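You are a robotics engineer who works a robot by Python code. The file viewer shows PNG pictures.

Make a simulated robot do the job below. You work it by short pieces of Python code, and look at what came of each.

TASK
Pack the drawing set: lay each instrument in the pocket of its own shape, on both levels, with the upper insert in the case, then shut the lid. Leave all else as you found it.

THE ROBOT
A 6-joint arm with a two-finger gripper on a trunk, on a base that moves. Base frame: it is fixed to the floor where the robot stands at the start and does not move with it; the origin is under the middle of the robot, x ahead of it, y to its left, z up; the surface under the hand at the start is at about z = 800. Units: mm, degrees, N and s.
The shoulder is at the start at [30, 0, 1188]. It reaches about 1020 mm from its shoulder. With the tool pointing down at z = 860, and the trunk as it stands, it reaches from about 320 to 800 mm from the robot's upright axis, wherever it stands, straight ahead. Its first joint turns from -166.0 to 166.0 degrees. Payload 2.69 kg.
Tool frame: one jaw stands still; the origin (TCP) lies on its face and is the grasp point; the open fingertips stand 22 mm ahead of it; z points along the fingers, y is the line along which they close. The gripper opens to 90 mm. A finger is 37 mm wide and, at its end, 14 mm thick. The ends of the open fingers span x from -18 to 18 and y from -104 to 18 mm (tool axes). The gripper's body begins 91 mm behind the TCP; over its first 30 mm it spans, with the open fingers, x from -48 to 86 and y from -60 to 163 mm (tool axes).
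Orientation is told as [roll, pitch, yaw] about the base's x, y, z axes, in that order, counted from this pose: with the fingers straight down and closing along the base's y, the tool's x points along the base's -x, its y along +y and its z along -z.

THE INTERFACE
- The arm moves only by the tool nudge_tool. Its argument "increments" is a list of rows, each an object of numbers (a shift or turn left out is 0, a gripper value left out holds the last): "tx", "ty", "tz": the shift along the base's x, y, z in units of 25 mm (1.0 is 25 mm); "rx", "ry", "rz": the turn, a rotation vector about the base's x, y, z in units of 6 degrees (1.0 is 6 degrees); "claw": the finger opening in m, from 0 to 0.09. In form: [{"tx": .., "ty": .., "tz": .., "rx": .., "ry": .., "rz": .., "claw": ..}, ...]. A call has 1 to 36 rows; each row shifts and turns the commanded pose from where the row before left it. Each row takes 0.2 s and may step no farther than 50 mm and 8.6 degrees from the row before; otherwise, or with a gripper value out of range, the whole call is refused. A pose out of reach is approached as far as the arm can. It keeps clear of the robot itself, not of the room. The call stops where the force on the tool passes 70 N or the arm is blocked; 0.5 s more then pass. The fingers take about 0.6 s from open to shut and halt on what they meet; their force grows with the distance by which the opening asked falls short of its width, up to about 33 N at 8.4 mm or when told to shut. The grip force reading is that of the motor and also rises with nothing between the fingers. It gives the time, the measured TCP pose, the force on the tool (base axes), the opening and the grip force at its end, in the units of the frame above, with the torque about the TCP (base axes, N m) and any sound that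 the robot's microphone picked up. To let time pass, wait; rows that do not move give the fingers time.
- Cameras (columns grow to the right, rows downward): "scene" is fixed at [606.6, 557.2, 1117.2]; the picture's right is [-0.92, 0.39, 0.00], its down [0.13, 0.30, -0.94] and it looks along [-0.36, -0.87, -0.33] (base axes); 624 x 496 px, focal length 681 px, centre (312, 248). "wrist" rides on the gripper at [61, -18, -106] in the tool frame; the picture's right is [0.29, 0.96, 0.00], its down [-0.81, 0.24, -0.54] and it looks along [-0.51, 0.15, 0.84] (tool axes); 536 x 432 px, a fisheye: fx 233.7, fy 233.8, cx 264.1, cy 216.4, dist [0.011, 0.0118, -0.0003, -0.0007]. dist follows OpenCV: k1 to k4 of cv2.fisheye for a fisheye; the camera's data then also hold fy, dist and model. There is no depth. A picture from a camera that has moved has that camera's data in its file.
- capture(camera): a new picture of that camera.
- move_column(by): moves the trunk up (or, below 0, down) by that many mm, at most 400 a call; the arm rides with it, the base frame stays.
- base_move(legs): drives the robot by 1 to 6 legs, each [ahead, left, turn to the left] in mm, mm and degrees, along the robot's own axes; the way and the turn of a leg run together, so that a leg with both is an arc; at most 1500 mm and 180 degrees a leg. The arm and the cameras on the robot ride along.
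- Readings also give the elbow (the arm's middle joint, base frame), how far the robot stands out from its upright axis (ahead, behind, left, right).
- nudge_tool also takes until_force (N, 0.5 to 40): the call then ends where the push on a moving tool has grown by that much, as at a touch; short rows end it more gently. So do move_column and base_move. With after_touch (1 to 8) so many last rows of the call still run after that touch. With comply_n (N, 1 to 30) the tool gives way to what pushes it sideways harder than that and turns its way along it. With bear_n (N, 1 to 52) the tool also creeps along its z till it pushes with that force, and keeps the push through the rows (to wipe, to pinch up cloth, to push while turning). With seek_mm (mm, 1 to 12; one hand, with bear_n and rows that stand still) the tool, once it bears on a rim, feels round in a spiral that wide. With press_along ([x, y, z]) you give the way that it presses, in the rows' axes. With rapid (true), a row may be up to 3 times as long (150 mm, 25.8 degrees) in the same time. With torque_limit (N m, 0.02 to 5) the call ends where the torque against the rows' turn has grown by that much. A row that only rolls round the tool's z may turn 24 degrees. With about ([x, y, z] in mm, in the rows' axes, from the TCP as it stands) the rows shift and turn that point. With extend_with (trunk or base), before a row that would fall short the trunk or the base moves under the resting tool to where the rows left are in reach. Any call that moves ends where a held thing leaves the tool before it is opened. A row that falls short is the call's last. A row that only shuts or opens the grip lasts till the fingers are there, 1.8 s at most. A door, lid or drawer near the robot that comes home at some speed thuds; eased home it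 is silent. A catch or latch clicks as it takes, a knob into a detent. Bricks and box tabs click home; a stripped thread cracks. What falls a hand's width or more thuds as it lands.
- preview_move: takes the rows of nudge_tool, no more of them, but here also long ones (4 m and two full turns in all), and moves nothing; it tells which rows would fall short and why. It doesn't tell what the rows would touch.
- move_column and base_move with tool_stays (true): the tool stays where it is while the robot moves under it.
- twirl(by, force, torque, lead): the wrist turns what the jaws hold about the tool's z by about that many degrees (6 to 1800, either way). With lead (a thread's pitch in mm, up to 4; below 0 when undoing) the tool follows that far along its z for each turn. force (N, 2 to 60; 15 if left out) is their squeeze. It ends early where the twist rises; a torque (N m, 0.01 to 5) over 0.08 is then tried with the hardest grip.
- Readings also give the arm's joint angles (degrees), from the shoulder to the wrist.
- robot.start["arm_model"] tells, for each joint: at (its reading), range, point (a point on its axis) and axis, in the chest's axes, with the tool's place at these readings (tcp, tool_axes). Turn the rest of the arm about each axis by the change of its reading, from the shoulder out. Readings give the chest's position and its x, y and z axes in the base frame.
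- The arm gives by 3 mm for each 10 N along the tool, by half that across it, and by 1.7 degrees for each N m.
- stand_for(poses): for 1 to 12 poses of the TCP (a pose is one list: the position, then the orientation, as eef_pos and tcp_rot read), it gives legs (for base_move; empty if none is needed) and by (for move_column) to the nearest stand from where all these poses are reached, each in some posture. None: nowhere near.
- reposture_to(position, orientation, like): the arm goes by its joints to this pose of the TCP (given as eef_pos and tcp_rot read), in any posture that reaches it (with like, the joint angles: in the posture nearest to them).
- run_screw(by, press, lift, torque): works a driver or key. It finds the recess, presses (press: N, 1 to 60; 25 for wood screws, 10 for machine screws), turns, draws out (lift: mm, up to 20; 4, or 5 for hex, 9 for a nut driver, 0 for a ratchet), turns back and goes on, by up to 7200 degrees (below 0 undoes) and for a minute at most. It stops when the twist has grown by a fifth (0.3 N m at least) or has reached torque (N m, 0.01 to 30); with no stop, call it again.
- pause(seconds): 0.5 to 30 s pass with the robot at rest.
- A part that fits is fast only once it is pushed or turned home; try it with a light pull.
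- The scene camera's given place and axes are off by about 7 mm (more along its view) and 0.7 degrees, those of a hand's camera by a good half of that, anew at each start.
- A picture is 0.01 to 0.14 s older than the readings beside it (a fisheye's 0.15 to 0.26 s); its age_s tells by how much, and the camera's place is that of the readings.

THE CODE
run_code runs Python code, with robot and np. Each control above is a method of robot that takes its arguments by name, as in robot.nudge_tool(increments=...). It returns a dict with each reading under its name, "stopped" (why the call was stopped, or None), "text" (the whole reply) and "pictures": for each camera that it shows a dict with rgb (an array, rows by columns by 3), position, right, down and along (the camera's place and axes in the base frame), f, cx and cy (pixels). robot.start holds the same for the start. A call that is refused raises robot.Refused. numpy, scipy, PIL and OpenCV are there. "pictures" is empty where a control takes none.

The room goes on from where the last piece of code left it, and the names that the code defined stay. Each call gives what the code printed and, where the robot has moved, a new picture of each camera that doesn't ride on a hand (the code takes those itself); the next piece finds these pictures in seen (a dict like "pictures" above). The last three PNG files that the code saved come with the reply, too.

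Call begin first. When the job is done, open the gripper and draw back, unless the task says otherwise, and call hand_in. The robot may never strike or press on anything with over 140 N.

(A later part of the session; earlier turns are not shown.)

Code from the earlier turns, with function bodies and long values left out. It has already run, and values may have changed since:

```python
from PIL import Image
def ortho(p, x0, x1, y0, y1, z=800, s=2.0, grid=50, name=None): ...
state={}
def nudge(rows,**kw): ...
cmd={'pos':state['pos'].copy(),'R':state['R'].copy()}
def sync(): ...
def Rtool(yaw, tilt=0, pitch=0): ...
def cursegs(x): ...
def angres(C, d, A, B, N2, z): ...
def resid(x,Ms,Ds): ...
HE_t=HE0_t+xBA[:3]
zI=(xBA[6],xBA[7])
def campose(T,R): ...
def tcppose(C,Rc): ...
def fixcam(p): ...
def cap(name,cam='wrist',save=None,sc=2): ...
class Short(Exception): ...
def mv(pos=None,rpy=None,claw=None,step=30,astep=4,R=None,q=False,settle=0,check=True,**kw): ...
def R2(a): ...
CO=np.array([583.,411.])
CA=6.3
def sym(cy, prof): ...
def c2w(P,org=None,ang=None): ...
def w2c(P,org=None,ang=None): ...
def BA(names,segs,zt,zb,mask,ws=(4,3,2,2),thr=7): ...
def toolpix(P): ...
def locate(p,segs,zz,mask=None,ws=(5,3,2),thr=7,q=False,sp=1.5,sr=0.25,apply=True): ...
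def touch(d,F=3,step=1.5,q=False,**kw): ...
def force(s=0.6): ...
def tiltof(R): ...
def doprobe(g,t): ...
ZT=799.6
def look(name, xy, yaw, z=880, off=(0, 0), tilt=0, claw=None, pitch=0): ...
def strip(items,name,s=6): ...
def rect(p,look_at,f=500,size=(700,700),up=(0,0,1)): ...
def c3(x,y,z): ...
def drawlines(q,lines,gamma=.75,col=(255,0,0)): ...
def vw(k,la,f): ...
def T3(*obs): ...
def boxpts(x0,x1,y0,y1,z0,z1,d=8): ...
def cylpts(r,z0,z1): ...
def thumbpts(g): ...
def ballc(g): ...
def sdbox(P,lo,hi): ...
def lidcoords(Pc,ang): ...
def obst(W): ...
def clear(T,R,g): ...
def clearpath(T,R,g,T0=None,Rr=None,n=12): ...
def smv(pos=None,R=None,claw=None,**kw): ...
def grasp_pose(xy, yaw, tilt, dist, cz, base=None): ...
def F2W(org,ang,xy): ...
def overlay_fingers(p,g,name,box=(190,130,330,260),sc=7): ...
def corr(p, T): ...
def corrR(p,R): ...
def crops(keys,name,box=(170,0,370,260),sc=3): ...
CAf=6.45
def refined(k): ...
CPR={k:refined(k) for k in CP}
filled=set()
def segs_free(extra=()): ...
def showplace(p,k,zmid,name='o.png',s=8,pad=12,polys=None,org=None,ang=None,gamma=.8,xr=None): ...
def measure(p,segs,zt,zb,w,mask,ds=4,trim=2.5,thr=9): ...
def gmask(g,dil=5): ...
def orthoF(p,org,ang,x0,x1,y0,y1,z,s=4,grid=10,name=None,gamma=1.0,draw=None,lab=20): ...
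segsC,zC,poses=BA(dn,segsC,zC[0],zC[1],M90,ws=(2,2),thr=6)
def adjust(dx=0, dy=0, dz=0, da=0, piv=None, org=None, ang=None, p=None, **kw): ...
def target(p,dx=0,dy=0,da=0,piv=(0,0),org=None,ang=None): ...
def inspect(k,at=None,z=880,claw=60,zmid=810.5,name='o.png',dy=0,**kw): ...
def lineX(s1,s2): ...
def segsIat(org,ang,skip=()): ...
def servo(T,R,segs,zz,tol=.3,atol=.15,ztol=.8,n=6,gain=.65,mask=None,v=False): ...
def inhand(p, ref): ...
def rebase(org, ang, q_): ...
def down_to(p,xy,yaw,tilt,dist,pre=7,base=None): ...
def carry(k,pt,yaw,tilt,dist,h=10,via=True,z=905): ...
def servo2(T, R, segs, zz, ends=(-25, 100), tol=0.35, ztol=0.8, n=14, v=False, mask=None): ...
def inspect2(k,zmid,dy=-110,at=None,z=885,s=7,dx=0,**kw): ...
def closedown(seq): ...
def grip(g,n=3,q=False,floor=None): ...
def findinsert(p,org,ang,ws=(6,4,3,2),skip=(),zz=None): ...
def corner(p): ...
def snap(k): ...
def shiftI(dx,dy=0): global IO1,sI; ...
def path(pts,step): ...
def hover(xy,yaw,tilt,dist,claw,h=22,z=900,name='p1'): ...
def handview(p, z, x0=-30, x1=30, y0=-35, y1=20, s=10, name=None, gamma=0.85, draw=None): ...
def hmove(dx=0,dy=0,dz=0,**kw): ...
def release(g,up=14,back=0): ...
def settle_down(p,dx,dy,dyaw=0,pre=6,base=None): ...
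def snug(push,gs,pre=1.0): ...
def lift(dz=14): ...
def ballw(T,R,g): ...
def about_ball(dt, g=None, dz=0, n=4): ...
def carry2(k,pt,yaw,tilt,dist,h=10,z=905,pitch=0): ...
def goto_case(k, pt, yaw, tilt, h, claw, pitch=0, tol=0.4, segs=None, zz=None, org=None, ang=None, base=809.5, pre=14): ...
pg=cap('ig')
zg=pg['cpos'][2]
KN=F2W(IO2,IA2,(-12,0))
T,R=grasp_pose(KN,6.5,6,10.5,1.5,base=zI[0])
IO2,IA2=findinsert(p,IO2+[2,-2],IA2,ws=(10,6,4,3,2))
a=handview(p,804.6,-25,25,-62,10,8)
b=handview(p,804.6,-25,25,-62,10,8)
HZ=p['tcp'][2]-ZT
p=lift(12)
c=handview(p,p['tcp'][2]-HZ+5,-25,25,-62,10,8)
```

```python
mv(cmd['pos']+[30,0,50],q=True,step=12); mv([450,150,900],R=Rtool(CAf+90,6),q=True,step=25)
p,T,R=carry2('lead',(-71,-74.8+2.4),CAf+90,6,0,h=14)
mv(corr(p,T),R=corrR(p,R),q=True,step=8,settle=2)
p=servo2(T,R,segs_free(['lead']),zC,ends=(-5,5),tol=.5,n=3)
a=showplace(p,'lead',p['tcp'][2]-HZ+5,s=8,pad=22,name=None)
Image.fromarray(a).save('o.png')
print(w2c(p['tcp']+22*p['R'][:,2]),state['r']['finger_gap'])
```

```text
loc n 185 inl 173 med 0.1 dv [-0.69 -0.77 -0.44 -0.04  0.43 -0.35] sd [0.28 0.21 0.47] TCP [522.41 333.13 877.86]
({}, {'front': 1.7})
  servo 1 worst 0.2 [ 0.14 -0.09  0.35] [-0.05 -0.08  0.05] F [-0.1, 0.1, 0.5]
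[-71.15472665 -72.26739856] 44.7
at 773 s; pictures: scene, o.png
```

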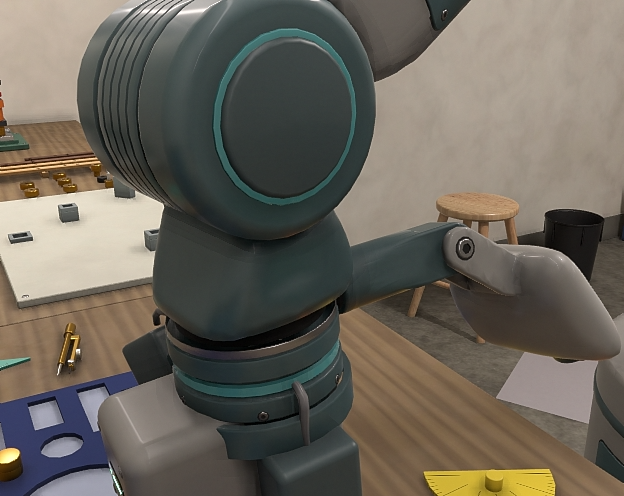

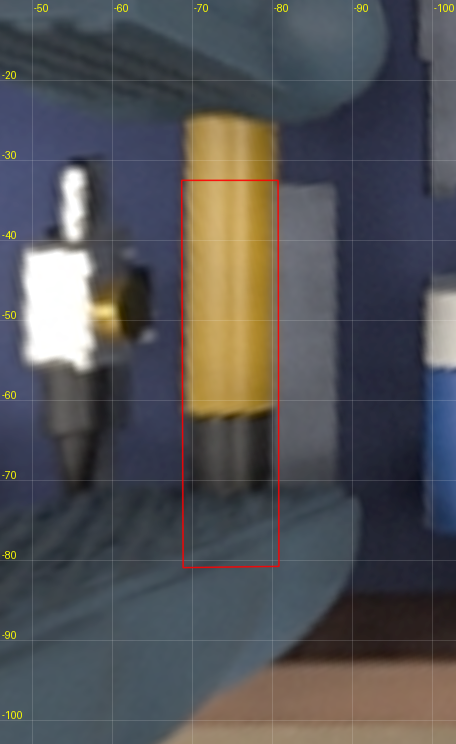

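```python
r=touch([0,0,-9.5],3,2)
Tt=T.copy(); Tt[2]=T[2]-9.5
p=servo2(Tt,R,segs_free(['lead']),zC,ends=(-5,5),tol=.4,n=4)
grip(49,2,floor=790); p=cap('q5'); locate(p,segs_free(['lead']),zC,thr=5)
b=showplace(p,'lead',812.5,pad=20,name='o.png')
B=ballw(p['tcp'],p['R'],49); print('ball',w2c(B),B[2]-9.7-809.5)
```

```text
touch [524.3, 331.9, 836.2] [5.6, 0.0, 96.7] F [-1.2, -0.3, 0.0] gap 44.7 stopped 
  servo 2 worst 0.31 [-0.28 -0.16  0.02] [-0.02 -0.07  0.02] F [-0.3, -0.1, 0.2]
grip: gap 48.0 force 0.1 F [0.3, -0.1, -0.2] pos [524.3, 332.3, 836.7] None
loc n 181 inl 162 med 0.09 dv [-2.   -0.36 -1.82  0.04  0.28 -0.21] sd [0.16 0.12 0.36] TCP [522.3  331.94 834.88]
ball [-11.31482569 -71.83857752] 3.200864830489877
at 777 s; pictures: scene, o.png
```

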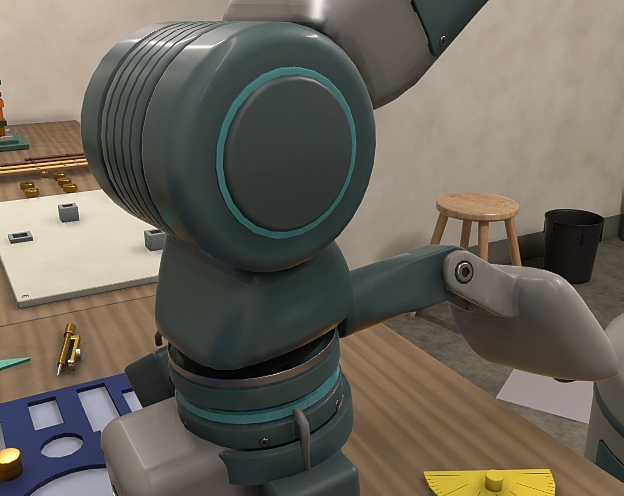

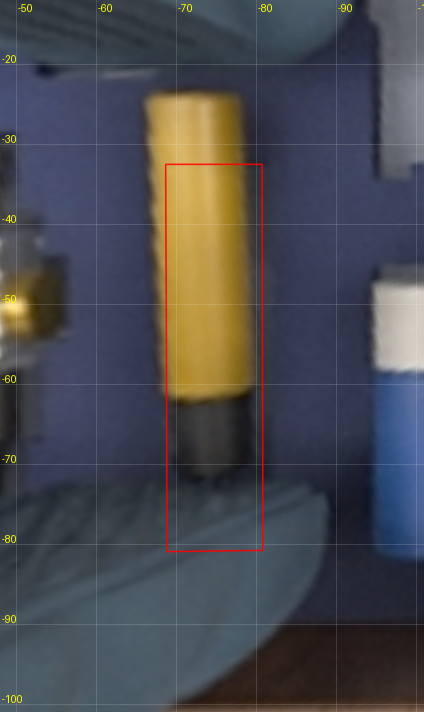

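```python
rows,P,Rp=about_ball(12,dz=0.5,n=4)
r=nudge(rows+[dict(),dict()]); 
if r['stopped']: sync(); print(r['text'])
else: cmd['pos']=P; cmd['R']=Rp
ims=[]
for g,dz in ((44,0),(39.5,-2.5),(35.5,-1.8)):
    if dz: hmove(dz=dz)
    grip(g,2)
    p=cap('q6'); locate(p,segs_free(['lead']),zC,thr=5,q=True)
    B=ballw(p['tcp'],p['R'],state['r']['finger_gap']); print('ball',w2c(B),B[2]-9.7-809.5,state['r']['ft_force'])
    ims.append(showplace(p,'lead',811.5,pad=14,name=None))
Image.fromarray(np.hstack(ims)).save('o.png')
```

```text
grip: gap 43.7 force 0.2 F [0.6, 0.6, 0.1] pos [527.0, 333.8, 850.4] None
ball [-17.06802373 -71.47964857] 6.726991998576295 [0.6, 0.6, 0.1]
grip: gap 39.8 force 0.0 F [0.1, 0.4, -0.9] pos [525.6, 333.7, 846.6] None
ball [-21.66997635 -71.59599001] 4.493395816272368 [0.1, 0.4, -0.9]
grip: gap 35.2 force 0.1 F [0.3, 0.0, 3.5] pos [527.2, 333.3, 845.6] None
ball [-25.1735258  -71.79921373] 4.980164845640616 [0.3, 0.0, 3.5]
at 783 s; pictures: scene, o.png
```

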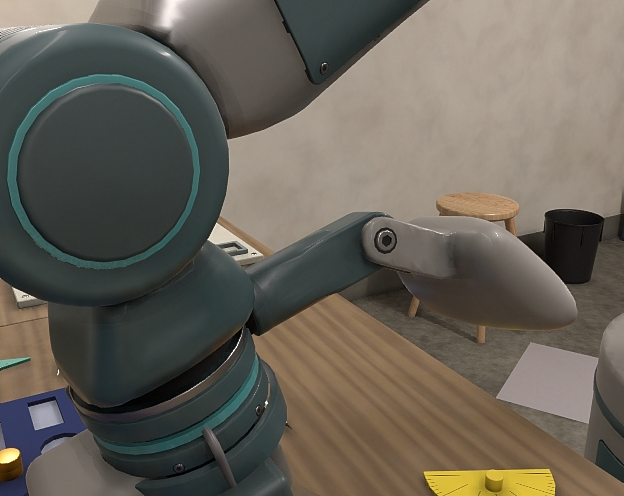

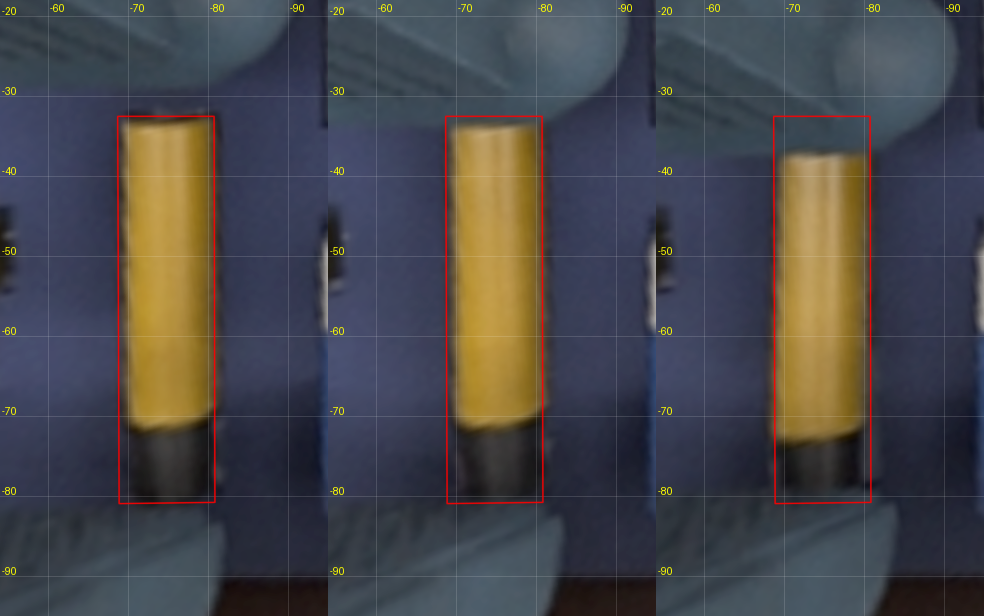

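```python
hmove(dz=15,dy=-2); mv(cmd['pos']+[0,0,35],q=True)
def overview(at,x0,x1,y0,y1,zmid=810.5,s=5,dy=-90,polys=None,k='lead'):
    p,a=inspect(k,at=at,z=885,name=None); polys=list(CPR.values())
    a=orthoF(p,CO,CA,x0,x1,y0,y1,zmid,s,draw=polys,gamma=.8,lab=10)
    smv(cmd['pos']+np.r_[R2(CA)@[0,dy],0],settle=2,q=True); p2=cap('j_'+k); locate(p2,segs_free([]),zC,thr=5)
    b=orthoF(p2,CO,CA,x0,x1,y0,y1,zmid,s,draw=polys,gamma=.8,lab=10)
    Image.fromarray(np.hstack([a,b])).save('o.png')
filled.add('lead')
overview((-30,-60),-90,30,-120,-5,s=6)
```

```text
loc n 271 inl 265 med 0.07 dv [-2.26  0.03  0.17 -0.09 -0.09 -0.13] sd [0.25 0.15 0.09] TCP [604.44 373.93 885.17]
loc n 270 inl 263 med 0.06 dv [-2.46 -0.91  0.13 -0.12 -0.06 -0.22] sd [0.39 0.12 0.51] TCP [614.94 282.79 886.53]
at 791 s; pictures: scene, o.png
```

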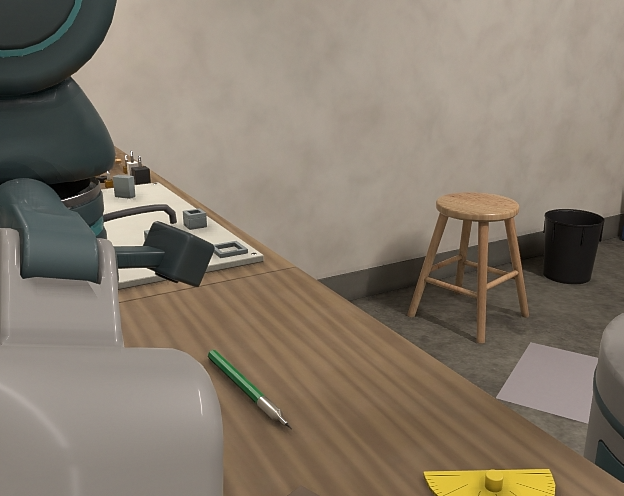

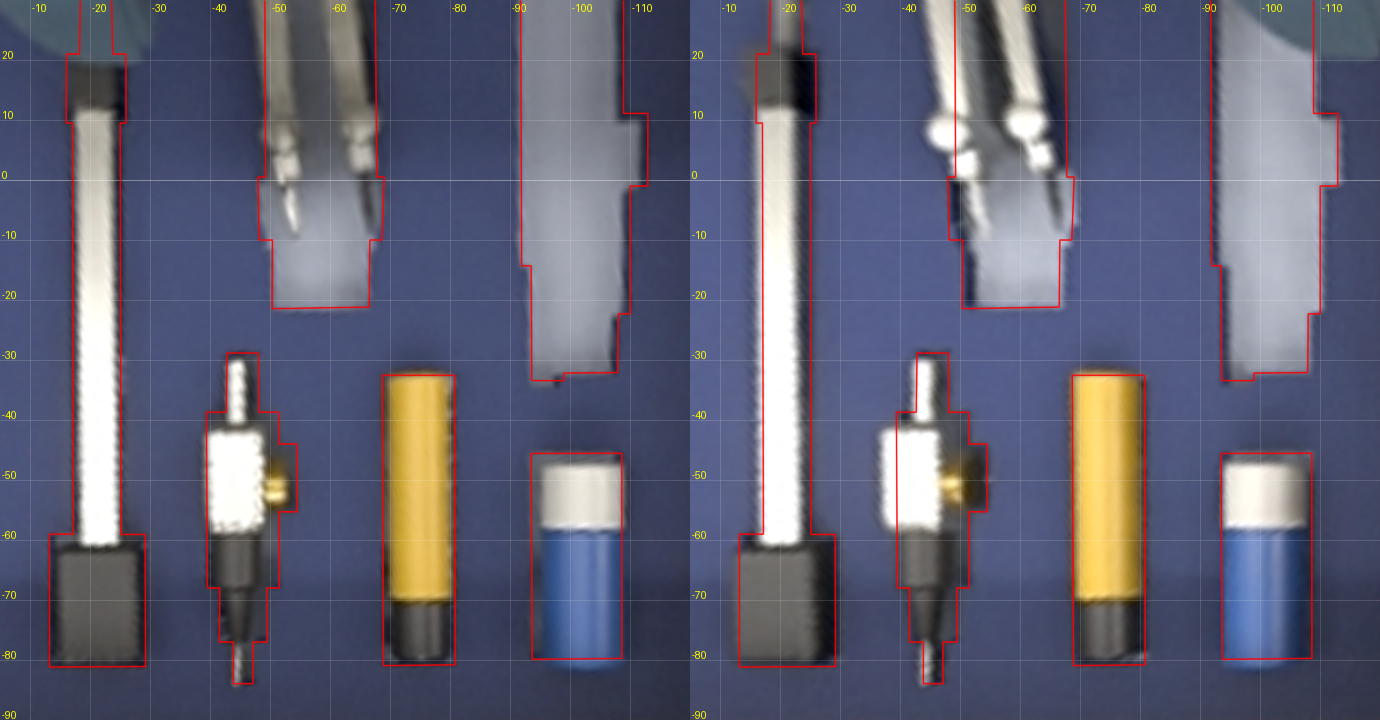

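```python
filled.discard('bow')
overview((35,-60),-30,100,-100,-20,s=6,k='bow')
```

```text
Traceback (most recent call last):
  File "code119", line 2, in <module>
    overview((35,-60),-30,100,-100,-20,s=6,k='bow')
    ~~~~~~~~^^^^^^^^^^^^^^^^^^^^^^^^^^^^^^^^^^^^^^^
  File "code118", line 3, in overview
    p,a=inspect(k,at=at,z=885,name=None); polys=list(CPR.values())
        ~~~~~~~^^^^^^^^^^^^^^^^^^^^^^^^^
  File "code37", line 9, in inspect
    T=np.array([xy[0]-cc[0],xy[1]-cc[1],z]); smv(T,R,claw=claw,settle=2,q=True)
                                             ~~~^^^^^^^^^^^^^^^^^^^^^^^^^^^^^^^
  File "code29", line 44, in smv
    if (b and min(b.values())<8) or (f and min(f.values())<3): raise Short('clearance %s %s'%(b,f))
                                                               ^^^^^^^^^^^^^^^^^^^^^^^^^^^^^^^^^^^^
Short: clearance {'lid': 1.1} {'lid': 3.5}
at 791 s; pictures: none, as the robot has not moved
```

```python
def viewfrom(cxy,yaw,z=885,claw=60,name='v',tilt=0,ws=(8,5,3,2)):
    R=Rtool(yaw,tilt); cc=R@HE_t; xy=c2w(cxy)
    T=np.array([xy[0]-cc[0],xy[1]-cc[1],z]); smv(T,R,claw=claw,settle=2,q=True)
    p=cap(name); locate(p,segs_free([]),zC,thr=5,ws=ws,sp=3,sr=.4); return p
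mv(cmd['pos']+[-40,0,15],q=True)
p=viewfrom((35,-75),CAf+90,z=890)
a=orthoF(p,CO,CA,-30,100,-100,-20,812,6,draw=list(CPR.values()),gamma=.8,lab=10)
p2=viewfrom((35,-150),CAf+90,z=890,name='v2')
b=orthoF(p2,CO,CA,-30,100,-100,-20,812,6,draw=list(CPR.values()),gamma=.8,lab=10)
Image.fromarray(np.hstack([a,b])).save('o.png')
for q_ in (p,p2): print(w2c(q_['position']),q_['position'][2]-812)
```

```text
loc n 306 inl 278 med 0.1 dv [-0.81 -0.67  0.54 -0.15  0.11 -0.44] sd [0.23 0.23 0.09] TCP [601.09 403.23 891.44]
loc n 277 inl 259 med 0.11 dv [-1.39 -2.14 -0.38  0.06  0.   -0.51] sd [0.33 0.12 0.41] TCP [610.11 325.16 891.82]
[ 35.62293413 -72.52261299] 185.19951639882174
[  35.6971942  -151.67671655] 185.29882771158236
at 798 s; pictures: scene, o.png
```

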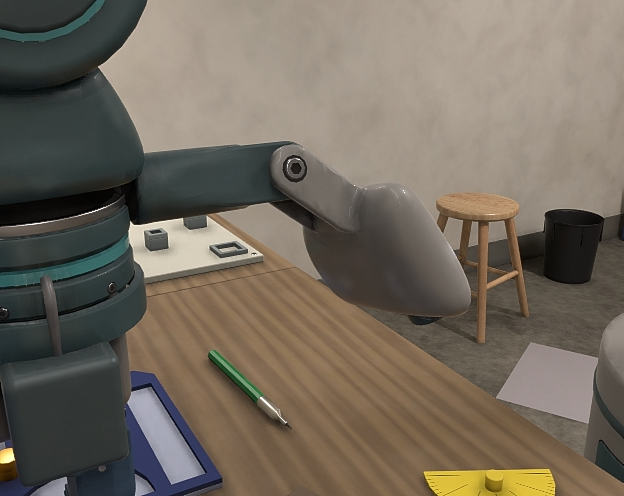

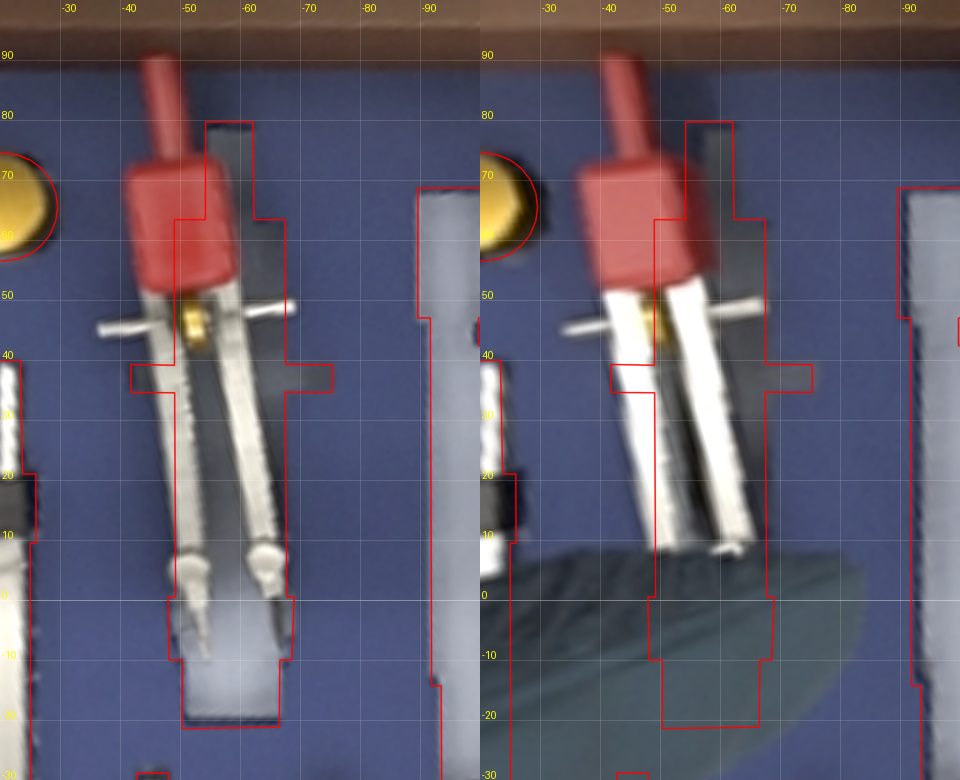

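```python
ga=7.4; G=np.array([21.5,-56.1])
pt=G+R2(ga)@[0,12]
p,T,R=goto_case('bow',pt,CAf+ga,13,1,25,pre=16)
orthoF(p,CO,CA,-30,100,-100,-10,815,6,draw=list(CPR.values()),gamma=.8,lab=10,name='o.png')
handview(p,815,-35,45,-35,12,8,name='hv.png')
print(w2c(p['tcp']+22*p['R'][:,2]))
```

```text
servo 2 worst 0.4 [-0.02  0.3  -0.07] [ 0.17 -0.13  0.16] F [0.9, 0.5, -0.2]
[ 19.9021689 -44.5587809]
at 806 s; pictures: scene, o.png, hv.png
```

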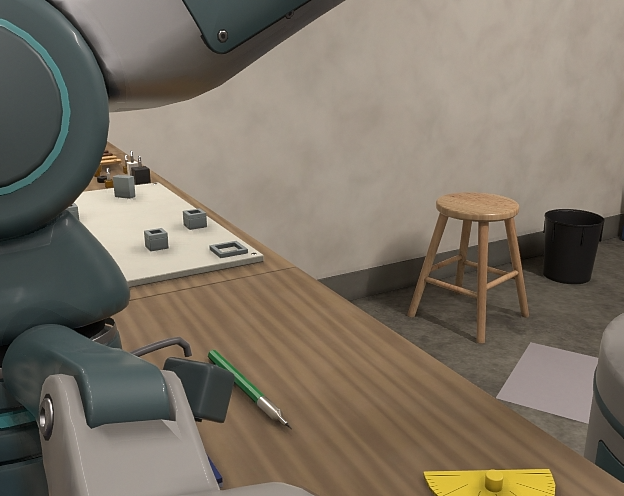

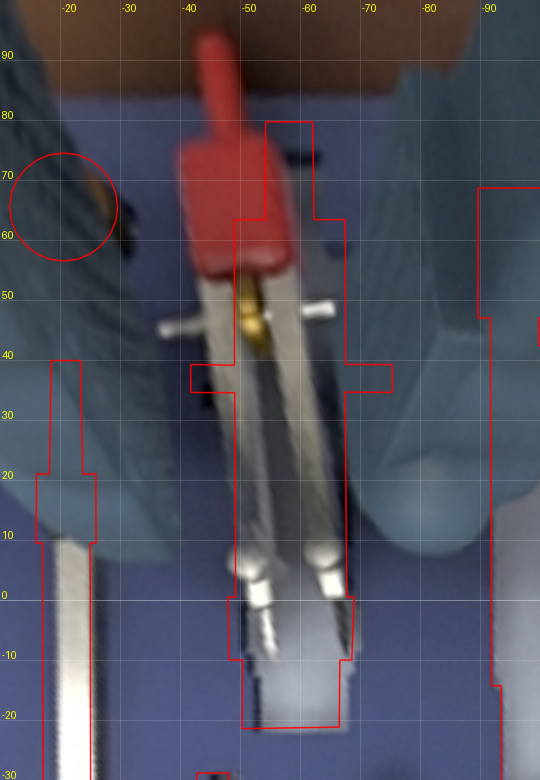

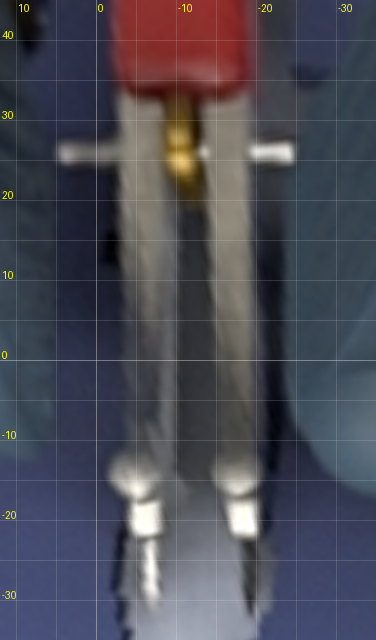

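```python
r=touch([0,0,-12],3,2); grip(20.5,2)
r=touch([0,0,-7],3,1.2)
p=cap('p2'); locate(p,segs_free(['bow']),zC,thr=5); a=handview(p,815,-35,45,-35,12,7); print(p['tcp'][2]+22*p['R'][2,2]-809.5)
p=snug(1.5,[15,9],pre=0.0); locate(p,segs_free(['bow']),zC,thr=5); b=handview(p,815,-35,45,-35,12,7); print(p['tcp'][2]+22*p['R'][2,2]-809.5)
c=orthoF(p,CO,CA,-20,60,-90,-30,815,7,draw=list(CPR.values()),gamma=.8,lab=10)
Image.fromarray(np.hstack([a,b,c])).save('hv.png')
```

```text
touch [610.1, 365.9, 836.9] [12.9, 0.1, 14.1] F [-0.6, -0.4, 0.5] gap 24.2 stopped 
grip: gap 20.2 force 0.0 F [0.0, 0.2, -0.1] pos [610.8, 364.8, 837.3] None
touch [609.8, 365.2, 833.6] [12.8, 0.1, 14.1] F [0.3, 1.1, 1.1] gap 20.2 stopped stopped in row 5: the force on the tool 
loc n 180 inl 169 med 0.08 dv [-1.5  -0.89 -1.29 -0.12  0.06 -0.45] sd [0.15 0.07 0.14] TCP [608.3  364.31 832.31]
1.34990890783115
grip: gap 16.4 force 4.6 F [-1.9, 1.0, 1.0] pos [610.0, 363.2, 833.3] None
grip: gap 15.9 force 32.8 F [-0.3, 0.4, 1.2] pos [609.5, 363.3, 833.2] None
loc n 179 inl 164 med 0.09 dv [-1.46 -1.12 -0.97 -0.09  0.07 -0.31] sd [0.17 0.07 0.16] TCP [608.04 362.18 832.23]
1.2832326725559824
at 814 s; pictures: scene, hv.png
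```

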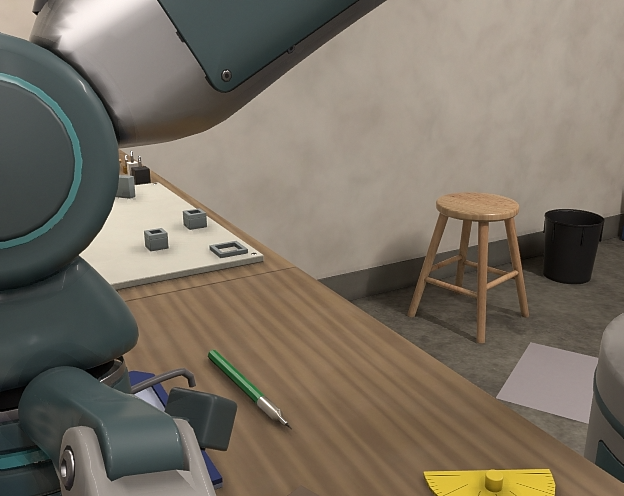

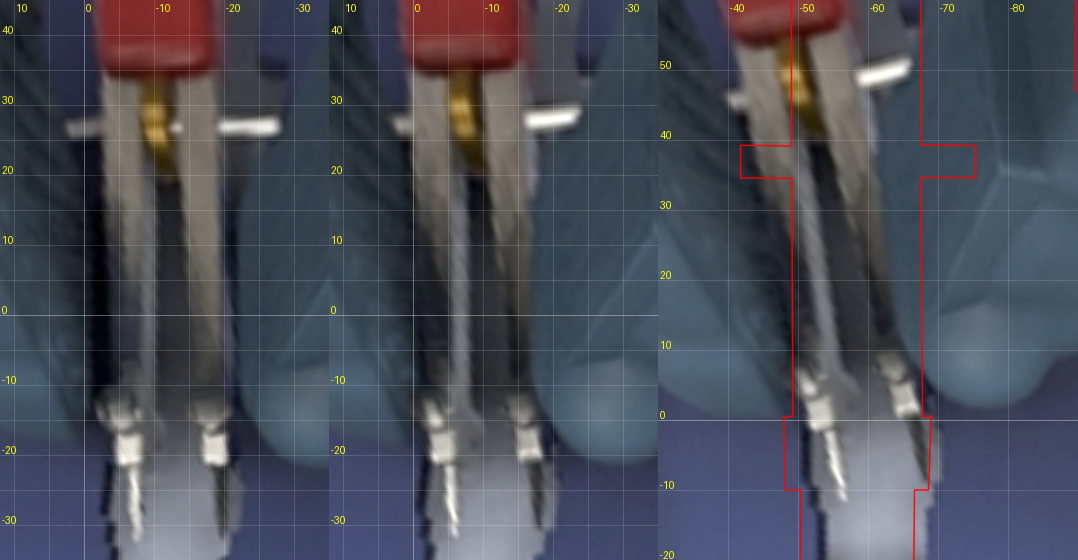

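```python
p0=p
hmove(dz=3,step=1); 
Tt,Rt=target(p0,-10.5,0.5,-9.5,piv=(-10,-61.5)); Tt[2]+=3
mv(corr(p0,Tt),R=corrR(p0,Rt),q=True,step=3,astep=2,settle=2)
p=servo2(Tt,Rt,segs_free(['bow']),zC,ends=(-40,30),n=4)
print(state['r']['finger_gap'],state['r']['grasp_force'])
a=showplace(p,'bow',813,s=7,pad=10,name=None); b=showplace(p,'bow',820,s=7,pad=10,name=None)
Image.fromarray(np.hstack([a,b])).save('o.png'); print(w2c(p['position']),p['position'][2])
```

```text
Traceback (most recent call last):
  File "code123", line 4, in <module>
    mv(corr(p0,Tt),R=corrR(p0,Rt),q=True,step=3,astep=2,settle=2)
    ~~^^^^^^^^^^^^^^^^^^^^^^^^^^^^^^^^^^^^^^^^^^^^^^^^^^^^^^^^^^^
  File "code19", line 34, in mv
    if r['stopped'] and not kw: raise Short(r['text'])
                                ^^^^^^^^^^^^^^^^^^^^^^
Short: t: 815.9
eef_pos: [610.4, 364.3, 840.7]
tcp_rot: [13.1, -0.4, 14.3]
ft_force: [0.5, 0.0, 2.2]
torque: [-0.03, 0.01, 0.01]
finger_gap: 8.7
grasp_force: 0.1
joint angles: [-11.4, 44.1, 0.0, 73.0, 14.7, 63.7, -9.7]
elbow: [272.4, 239.5, 1211.8]
joints allow a turn about the tool's z of: [180.0, -160.0]
trunk travel left (down, up): [-16.0, 524.0]
robot x, y, heading: [-59.4, 180.6, -0.2]
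stands out: [731.0, 270.0, 326.0, 270.0]
chest position: [-57.0, 182.1, 946.5]
chest axes: [[1.0, -0.0015, -0.0037], [0.0015, 1.0, -0.0007], [0.0037, 0.0007, 1.0]]
stopped in row 2: the held thing left the tool; the commanded pose is now the measured one
at 816 s; pictures: scene
```

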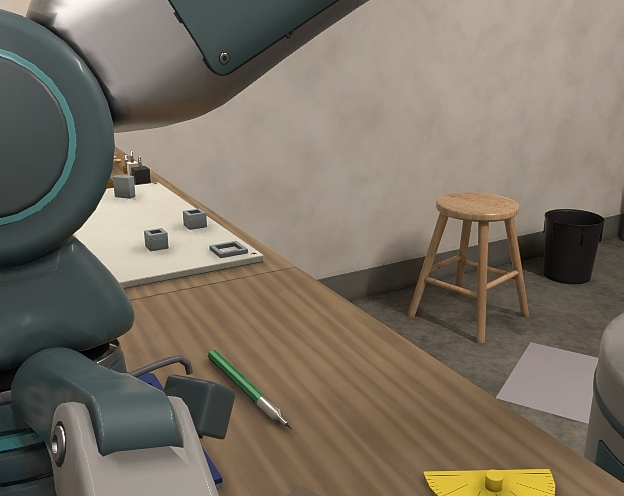

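```python
sync(); hmove(dz=14); mv(cmd['pos']+[-15,0,40],q=True)
def bowlook():
    p=viewfrom((35,-65),CAf+90,z=890,claw=80)
    a=orthoF(p,CO,CA,-30,100,-100,-20,812,6,draw=list(CPR.values()),gamma=.8,lab=10)
    p2=viewfrom((45,-150),CAf+90,z=890,name='v2',claw=80)
    b=orthoF(p2,CO,CA,-30,100,-100,-20,812,6,draw=list(CPR.values()),gamma=.8,lab=10)
    Image.fromarray(np.hstack([a,b])).save('o.png')
    for q_ in (p,p2): print(w2c(q_['position']),q_['position'][2]-812)
bowlook()
```

```text
Traceback (most recent call last):
  File "code124", line 9, in <module>
    bowlook()
    ~~~~~~~^^
  File "code124", line 3, in bowlook
    p=viewfrom((35,-65),CAf+90,z=890,claw=80)
  File "code120", line 3, in viewfrom
    T=np.array([xy[0]-cc[0],xy[1]-cc[1],z]); smv(T,R,claw=claw,settle=2,q=True)
                                             ~~~^^^^^^^^^^^^^^^^^^^^^^^^^^^^^^^
  File "code29", line 44, in smv
    if (b and min(b.values())<8) or (f and min(f.values())<3): raise Short('clearance %s %s'%(b,f))
                                                               ^^^^^^^^^^^^^^^^^^^^^^^^^^^^^^^^^^^^
Short: clearance {} {'lid': -5.3}
at 818 s; pictures: scene
```

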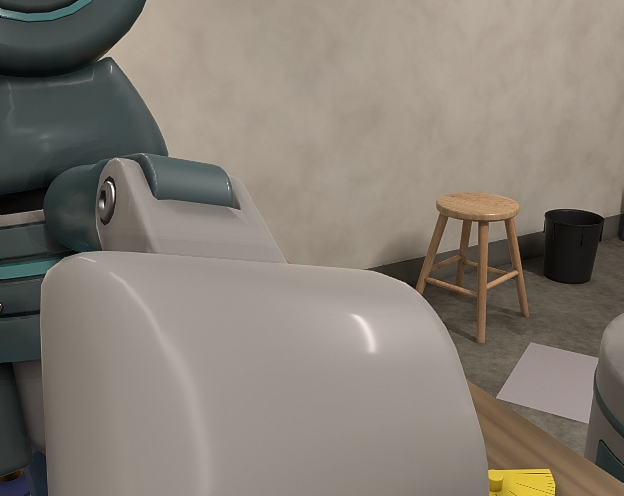

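```python
def bowlook():
    p=viewfrom((35,-75),CAf+90,z=890,claw=50)
    a=orthoF(p,CO,CA,-30,100,-100,-20,812,6,draw=list(CPR.values()),gamma=.8,lab=10)
    p2=viewfrom((25,-150),CAf+90,z=890,name='v2',claw=50)
    b=orthoF(p2,CO,CA,-30,100,-100,-20,812,6,draw=list(CPR.values()),gamma=.8,lab=10)
    Image.fromarray(np.hstack([a,b])).save('o.png')
    for q_ in (p,p2): print(w2c(q_['position']),q_['position'][2]-812)
bowlook()
```

```text
loc n 267 inl 248 med 0.09 dv [-0.95 -0.39 -0.38 -0.36 -0.02 -0.33] sd [0.23 0.22 0.09] TCP [599.65 399.81 888.82]
loc n 246 inl 231 med 0.09 dv [-1.85 -0.59 -0.    0.03  0.07 -0.5 ] sd [0.29 0.11 0.4 ] TCP [596.65 323.41 888.9 ]
[ 34.51094584 -75.27000599] 182.75581204366938
[  23.71507176 -151.83139747] 182.15440794510823
at 824 s; pictures: scene, o.png
```

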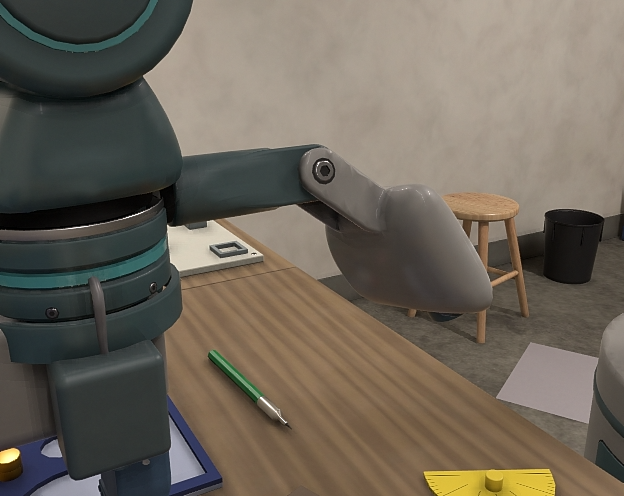

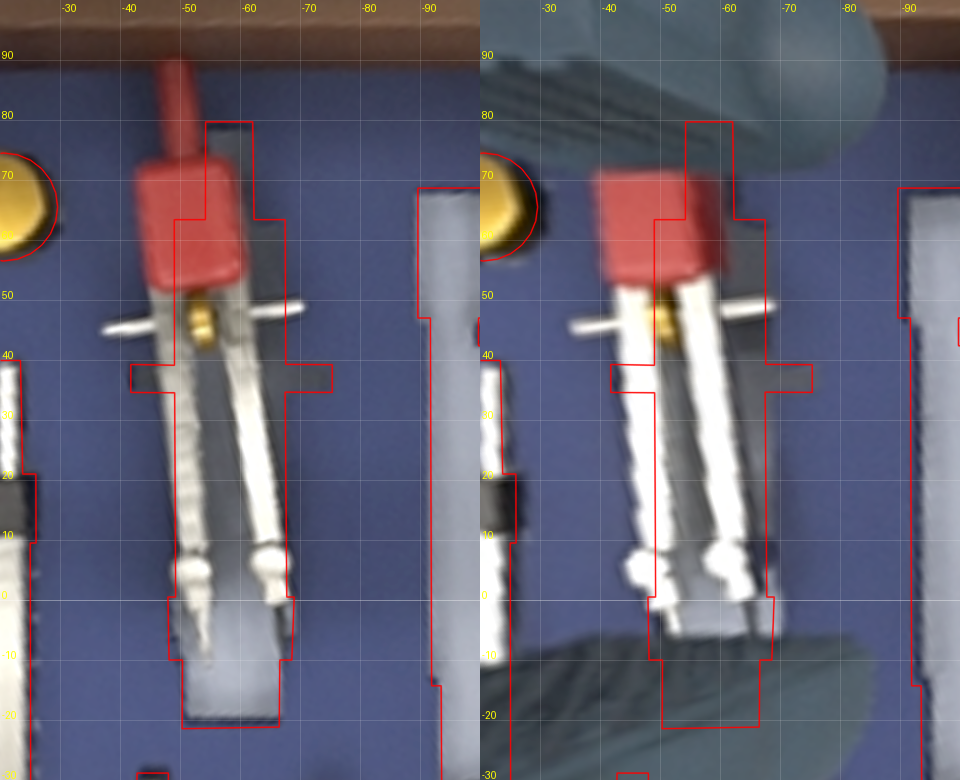

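```python
ga=6.3; G=np.array([46.8,-54.5])+R2(ga)@[-25.5,0]
pt=G+R2(ga)@[0,12]
mv(cmd['pos']+[-20,0,0],claw=24,q=True)
p,T,R=goto_case('bow',pt,CAf+ga,13,1,24,pre=16)
r=touch([0,0,-12],3,2); grip(20,2)
r=touch([0,0,-7],3,1.2)
p=cap('p2'); locate(p,segs_free(['bow']),zC,thr=5); a=handview(p,816,-35,45,-35,12,7); print(p['tcp'][2]+22*p['R'][2,2]-809.5)
hmove(dz=.5,settle=0); hmove(dy=-1.8,step=1.2); grip(14.5,2)
p=cap('p3'); locate(p,segs_free(['bow']),zC,thr=5); b=handview(p,816,-35,45,-35,12,7); print(p['tcp'][2]+22*p['R'][2,2]-809.5)
c=orthoF(p,CO,CA,-20,60,-90,-30,816,7,draw=list(CPR.values()),gamma=.8,lab=10)
Image.fromarray(np.hstack([a,b,c])).save('hv.png')
```

```text
servo 1 worst 0.2 [ 0.2  -0.06 -0.45] [-0.17  0.18 -0.07] F [0.7, -0.4, -0.4]
touch [610.4, 365.0, 836.4] [13.2, -0.3, 13.2] F [-0.7, 0.5, -0.6] gap 24.3 stopped 
grip: gap 19.9 force 0.1 F [-0.7, -0.6, -1.0] pos [610.4, 364.6, 836.5] None
touch [610.7, 363.8, 834.6] [13.1, -0.2, 13.2] F [-0.6, 0.3, 1.8] gap 19.6 stopped stopped in row 6: the force on the tool 
loc n 183 inl 176 med 0.08 dv [-1.37 -0.91 -2.57 -0.1   0.17 -0.38] sd [0.16 0.07 0.14] TCP [609.33 362.89 832.03]
1.1007404418621718
grip: gap 17.4 force 9.9 F [0.2, 0.6, -0.7] pos [610.7, 362.2, 833.9] None
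loc n 181 inl 169 med 0.08 dv [-1.58 -1.56 -1.62 -0.12 -0.04 -0.37] sd [0.12 0.07 0.16] TCP [609.12 360.64 832.28]
1.3506351615789072
at 839 s; pictures: scene, hv.png
```

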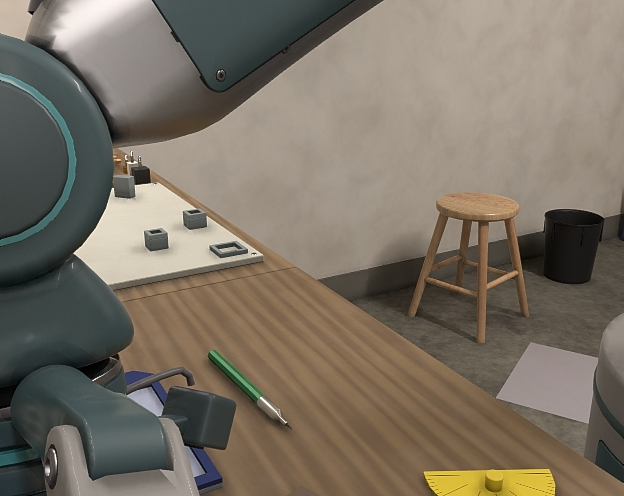

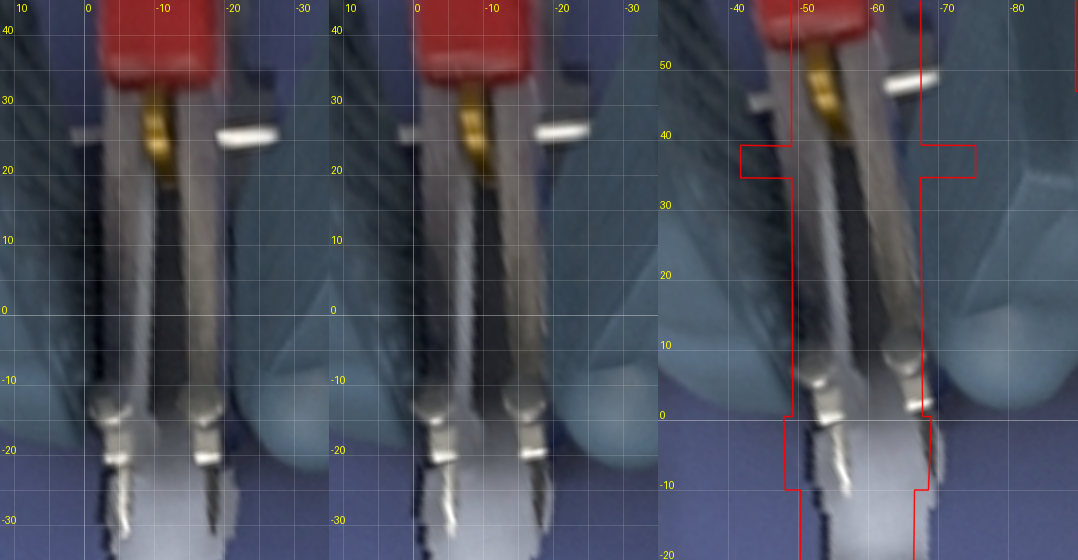

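```python
p0=p; ims=[]
for f_ in (.5,1):
    Tt,Rt=target(p0,-10.0*f_,4.0*f_,-7.5*f_,piv=(-9.5,-62.7))
    mv(corr(p0,Tt),R=corrR(p0,Rt),q=True,step=1.5,astep=1,settle=2,check=False)
    p=cap('p3'); locate(p,segs_free(['bow']),zC,thr=5,q=True)
    print((p['tcp']-Tt).round(2),state['r']['finger_gap'],state['r']['grasp_force'],state['r']['ft_force'])
    ims.append(showplace(p,'bow',815,s=7,pad=10,name=None))
Image.fromarray(np.hstack(ims)).save('o.png'); print(w2c(p['position']),p['position'][2])
```

```text
[-0.13  0.21 -0.19] 17.4 8.4 [-0.3, 0.4, 1.8]
[0.55 0.29 0.46] 17.4 9.1 [-0.5, 0.4, -0.1]
[-51.69920923 -94.47650372] 931.0549117060378
at 842 s; pictures: scene, o.png
```

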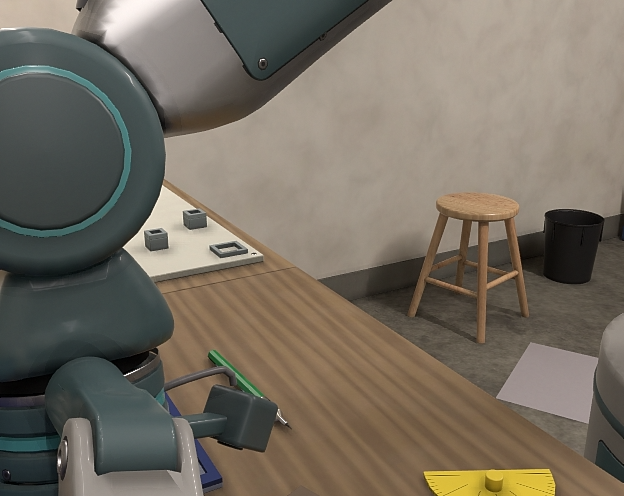

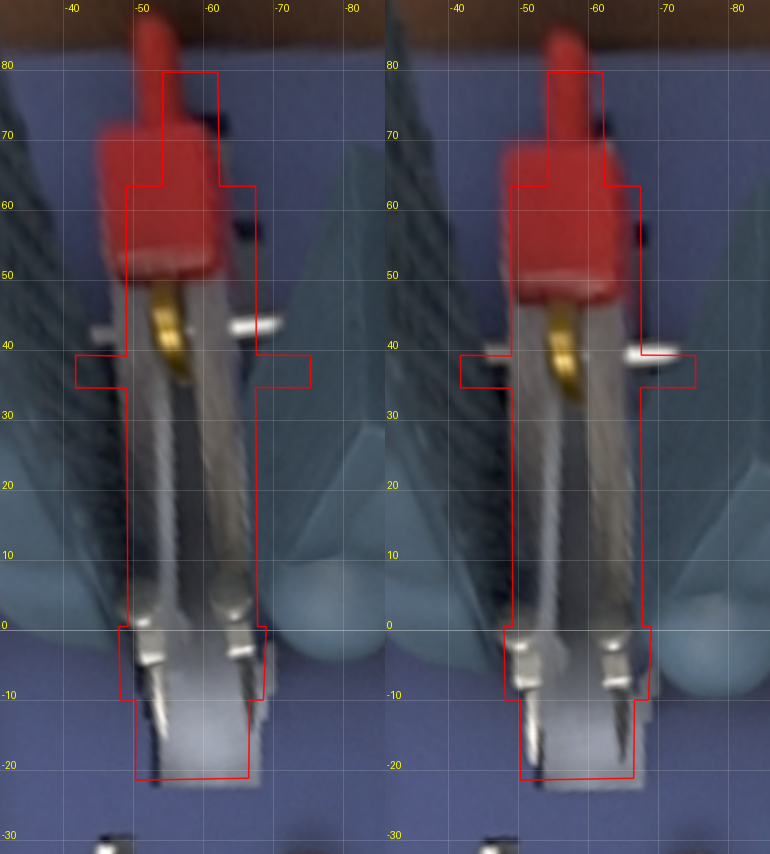

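```python
Tt,Rt=target(p,-1.5,0,0)
p=servo2(Tt,Rt,segs_free(['bow']),zC,ends=(-30,50),n=4)
a=showplace(p,'bow',815,s=7,pad=10,name=None)
grip(21.5,2,floor=790); p=cap('q5'); locate(p,segs_free(['bow']),zC,thr=5,q=True)
b=showplace(p,'bow',811,s=7,pad=10,name=None)
Image.fromarray(np.hstack([a,b])).save('hv.png')
hmove(dy=1,dz=14,step=4); mv(cmd['pos']+[0,0,35],q=True)
bowlook()
```

```text
servo 4 worst 0.91 [ 0.85  0.23 -0.12] [-0.03 -0.08 -0.07] F [0.6, -0.2, -1.0]
grip: gap 21.2 force 0.0 F [-0.1, 0.0, 0.6] pos [600.7, 360.8, 833.6] None
loc n 305 inl 237 med 0.13 dv [-1.89  1.02 -1.35 -0.44 -0.05 -0.46] sd [0.24 0.25 0.1 ] TCP [597.11 399.72 887.85]
loc n 237 inl 221 med 0.09 dv [-1.11 -0.71 -1.3  -0.02  0.05 -0.32] sd [0.3  0.12 0.41] TCP [593.19 323.89 888.1 ]
[ 31.57770506 -75.03994898] 181.87901677337823
[  19.48349819 -150.94203578] 181.52997374193262
at 854 s; pictures: scene, hv.png, o.png
```

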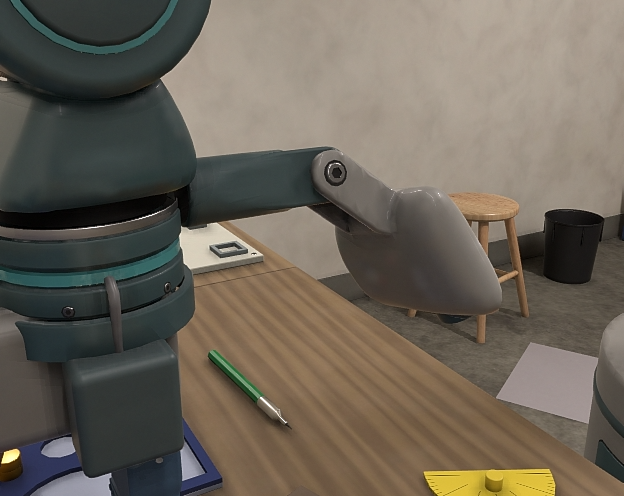

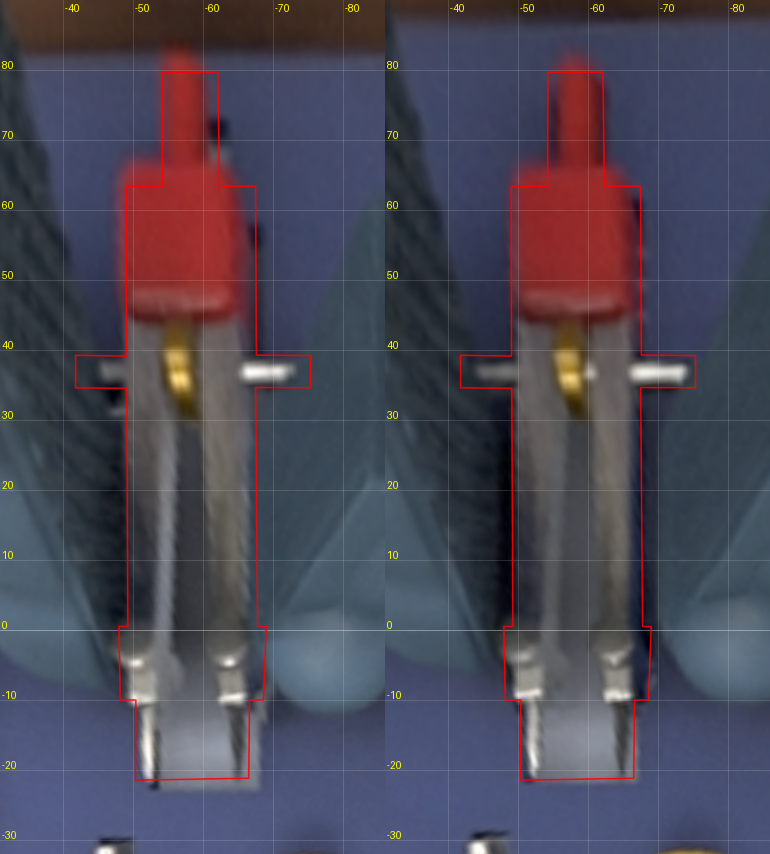

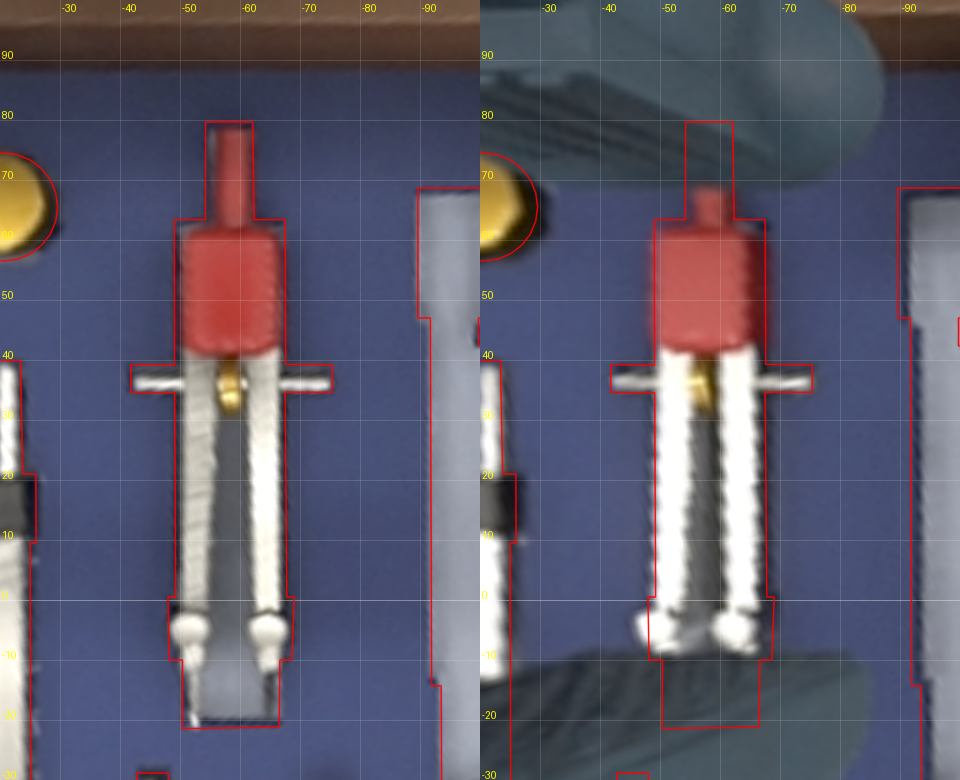

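```python
filled.add('bow')
smv([480,200,920],Rtool(40),q=True)
smv([420,60,915],Rtool(6.45),claw=60,settle=2)
p=cap('E1',save='w.png')
ortho(p,230,520,-120,200,800,3,name='o.png',grid=25)
```

```text
t 860.2 pos [418.9, 61.3, 912.5] rot [-0.1, 0.0, 6.3] err [-1.1  1.3 -2.5] [-0.1 -0.  -0.1] F [-0.2, 0.1, 0.1] gap 60.0 grip 0.0 J [-0.1, 55.0, -21.0] stopped None
at 860 s; pictures: scene, w.png, o.png
```

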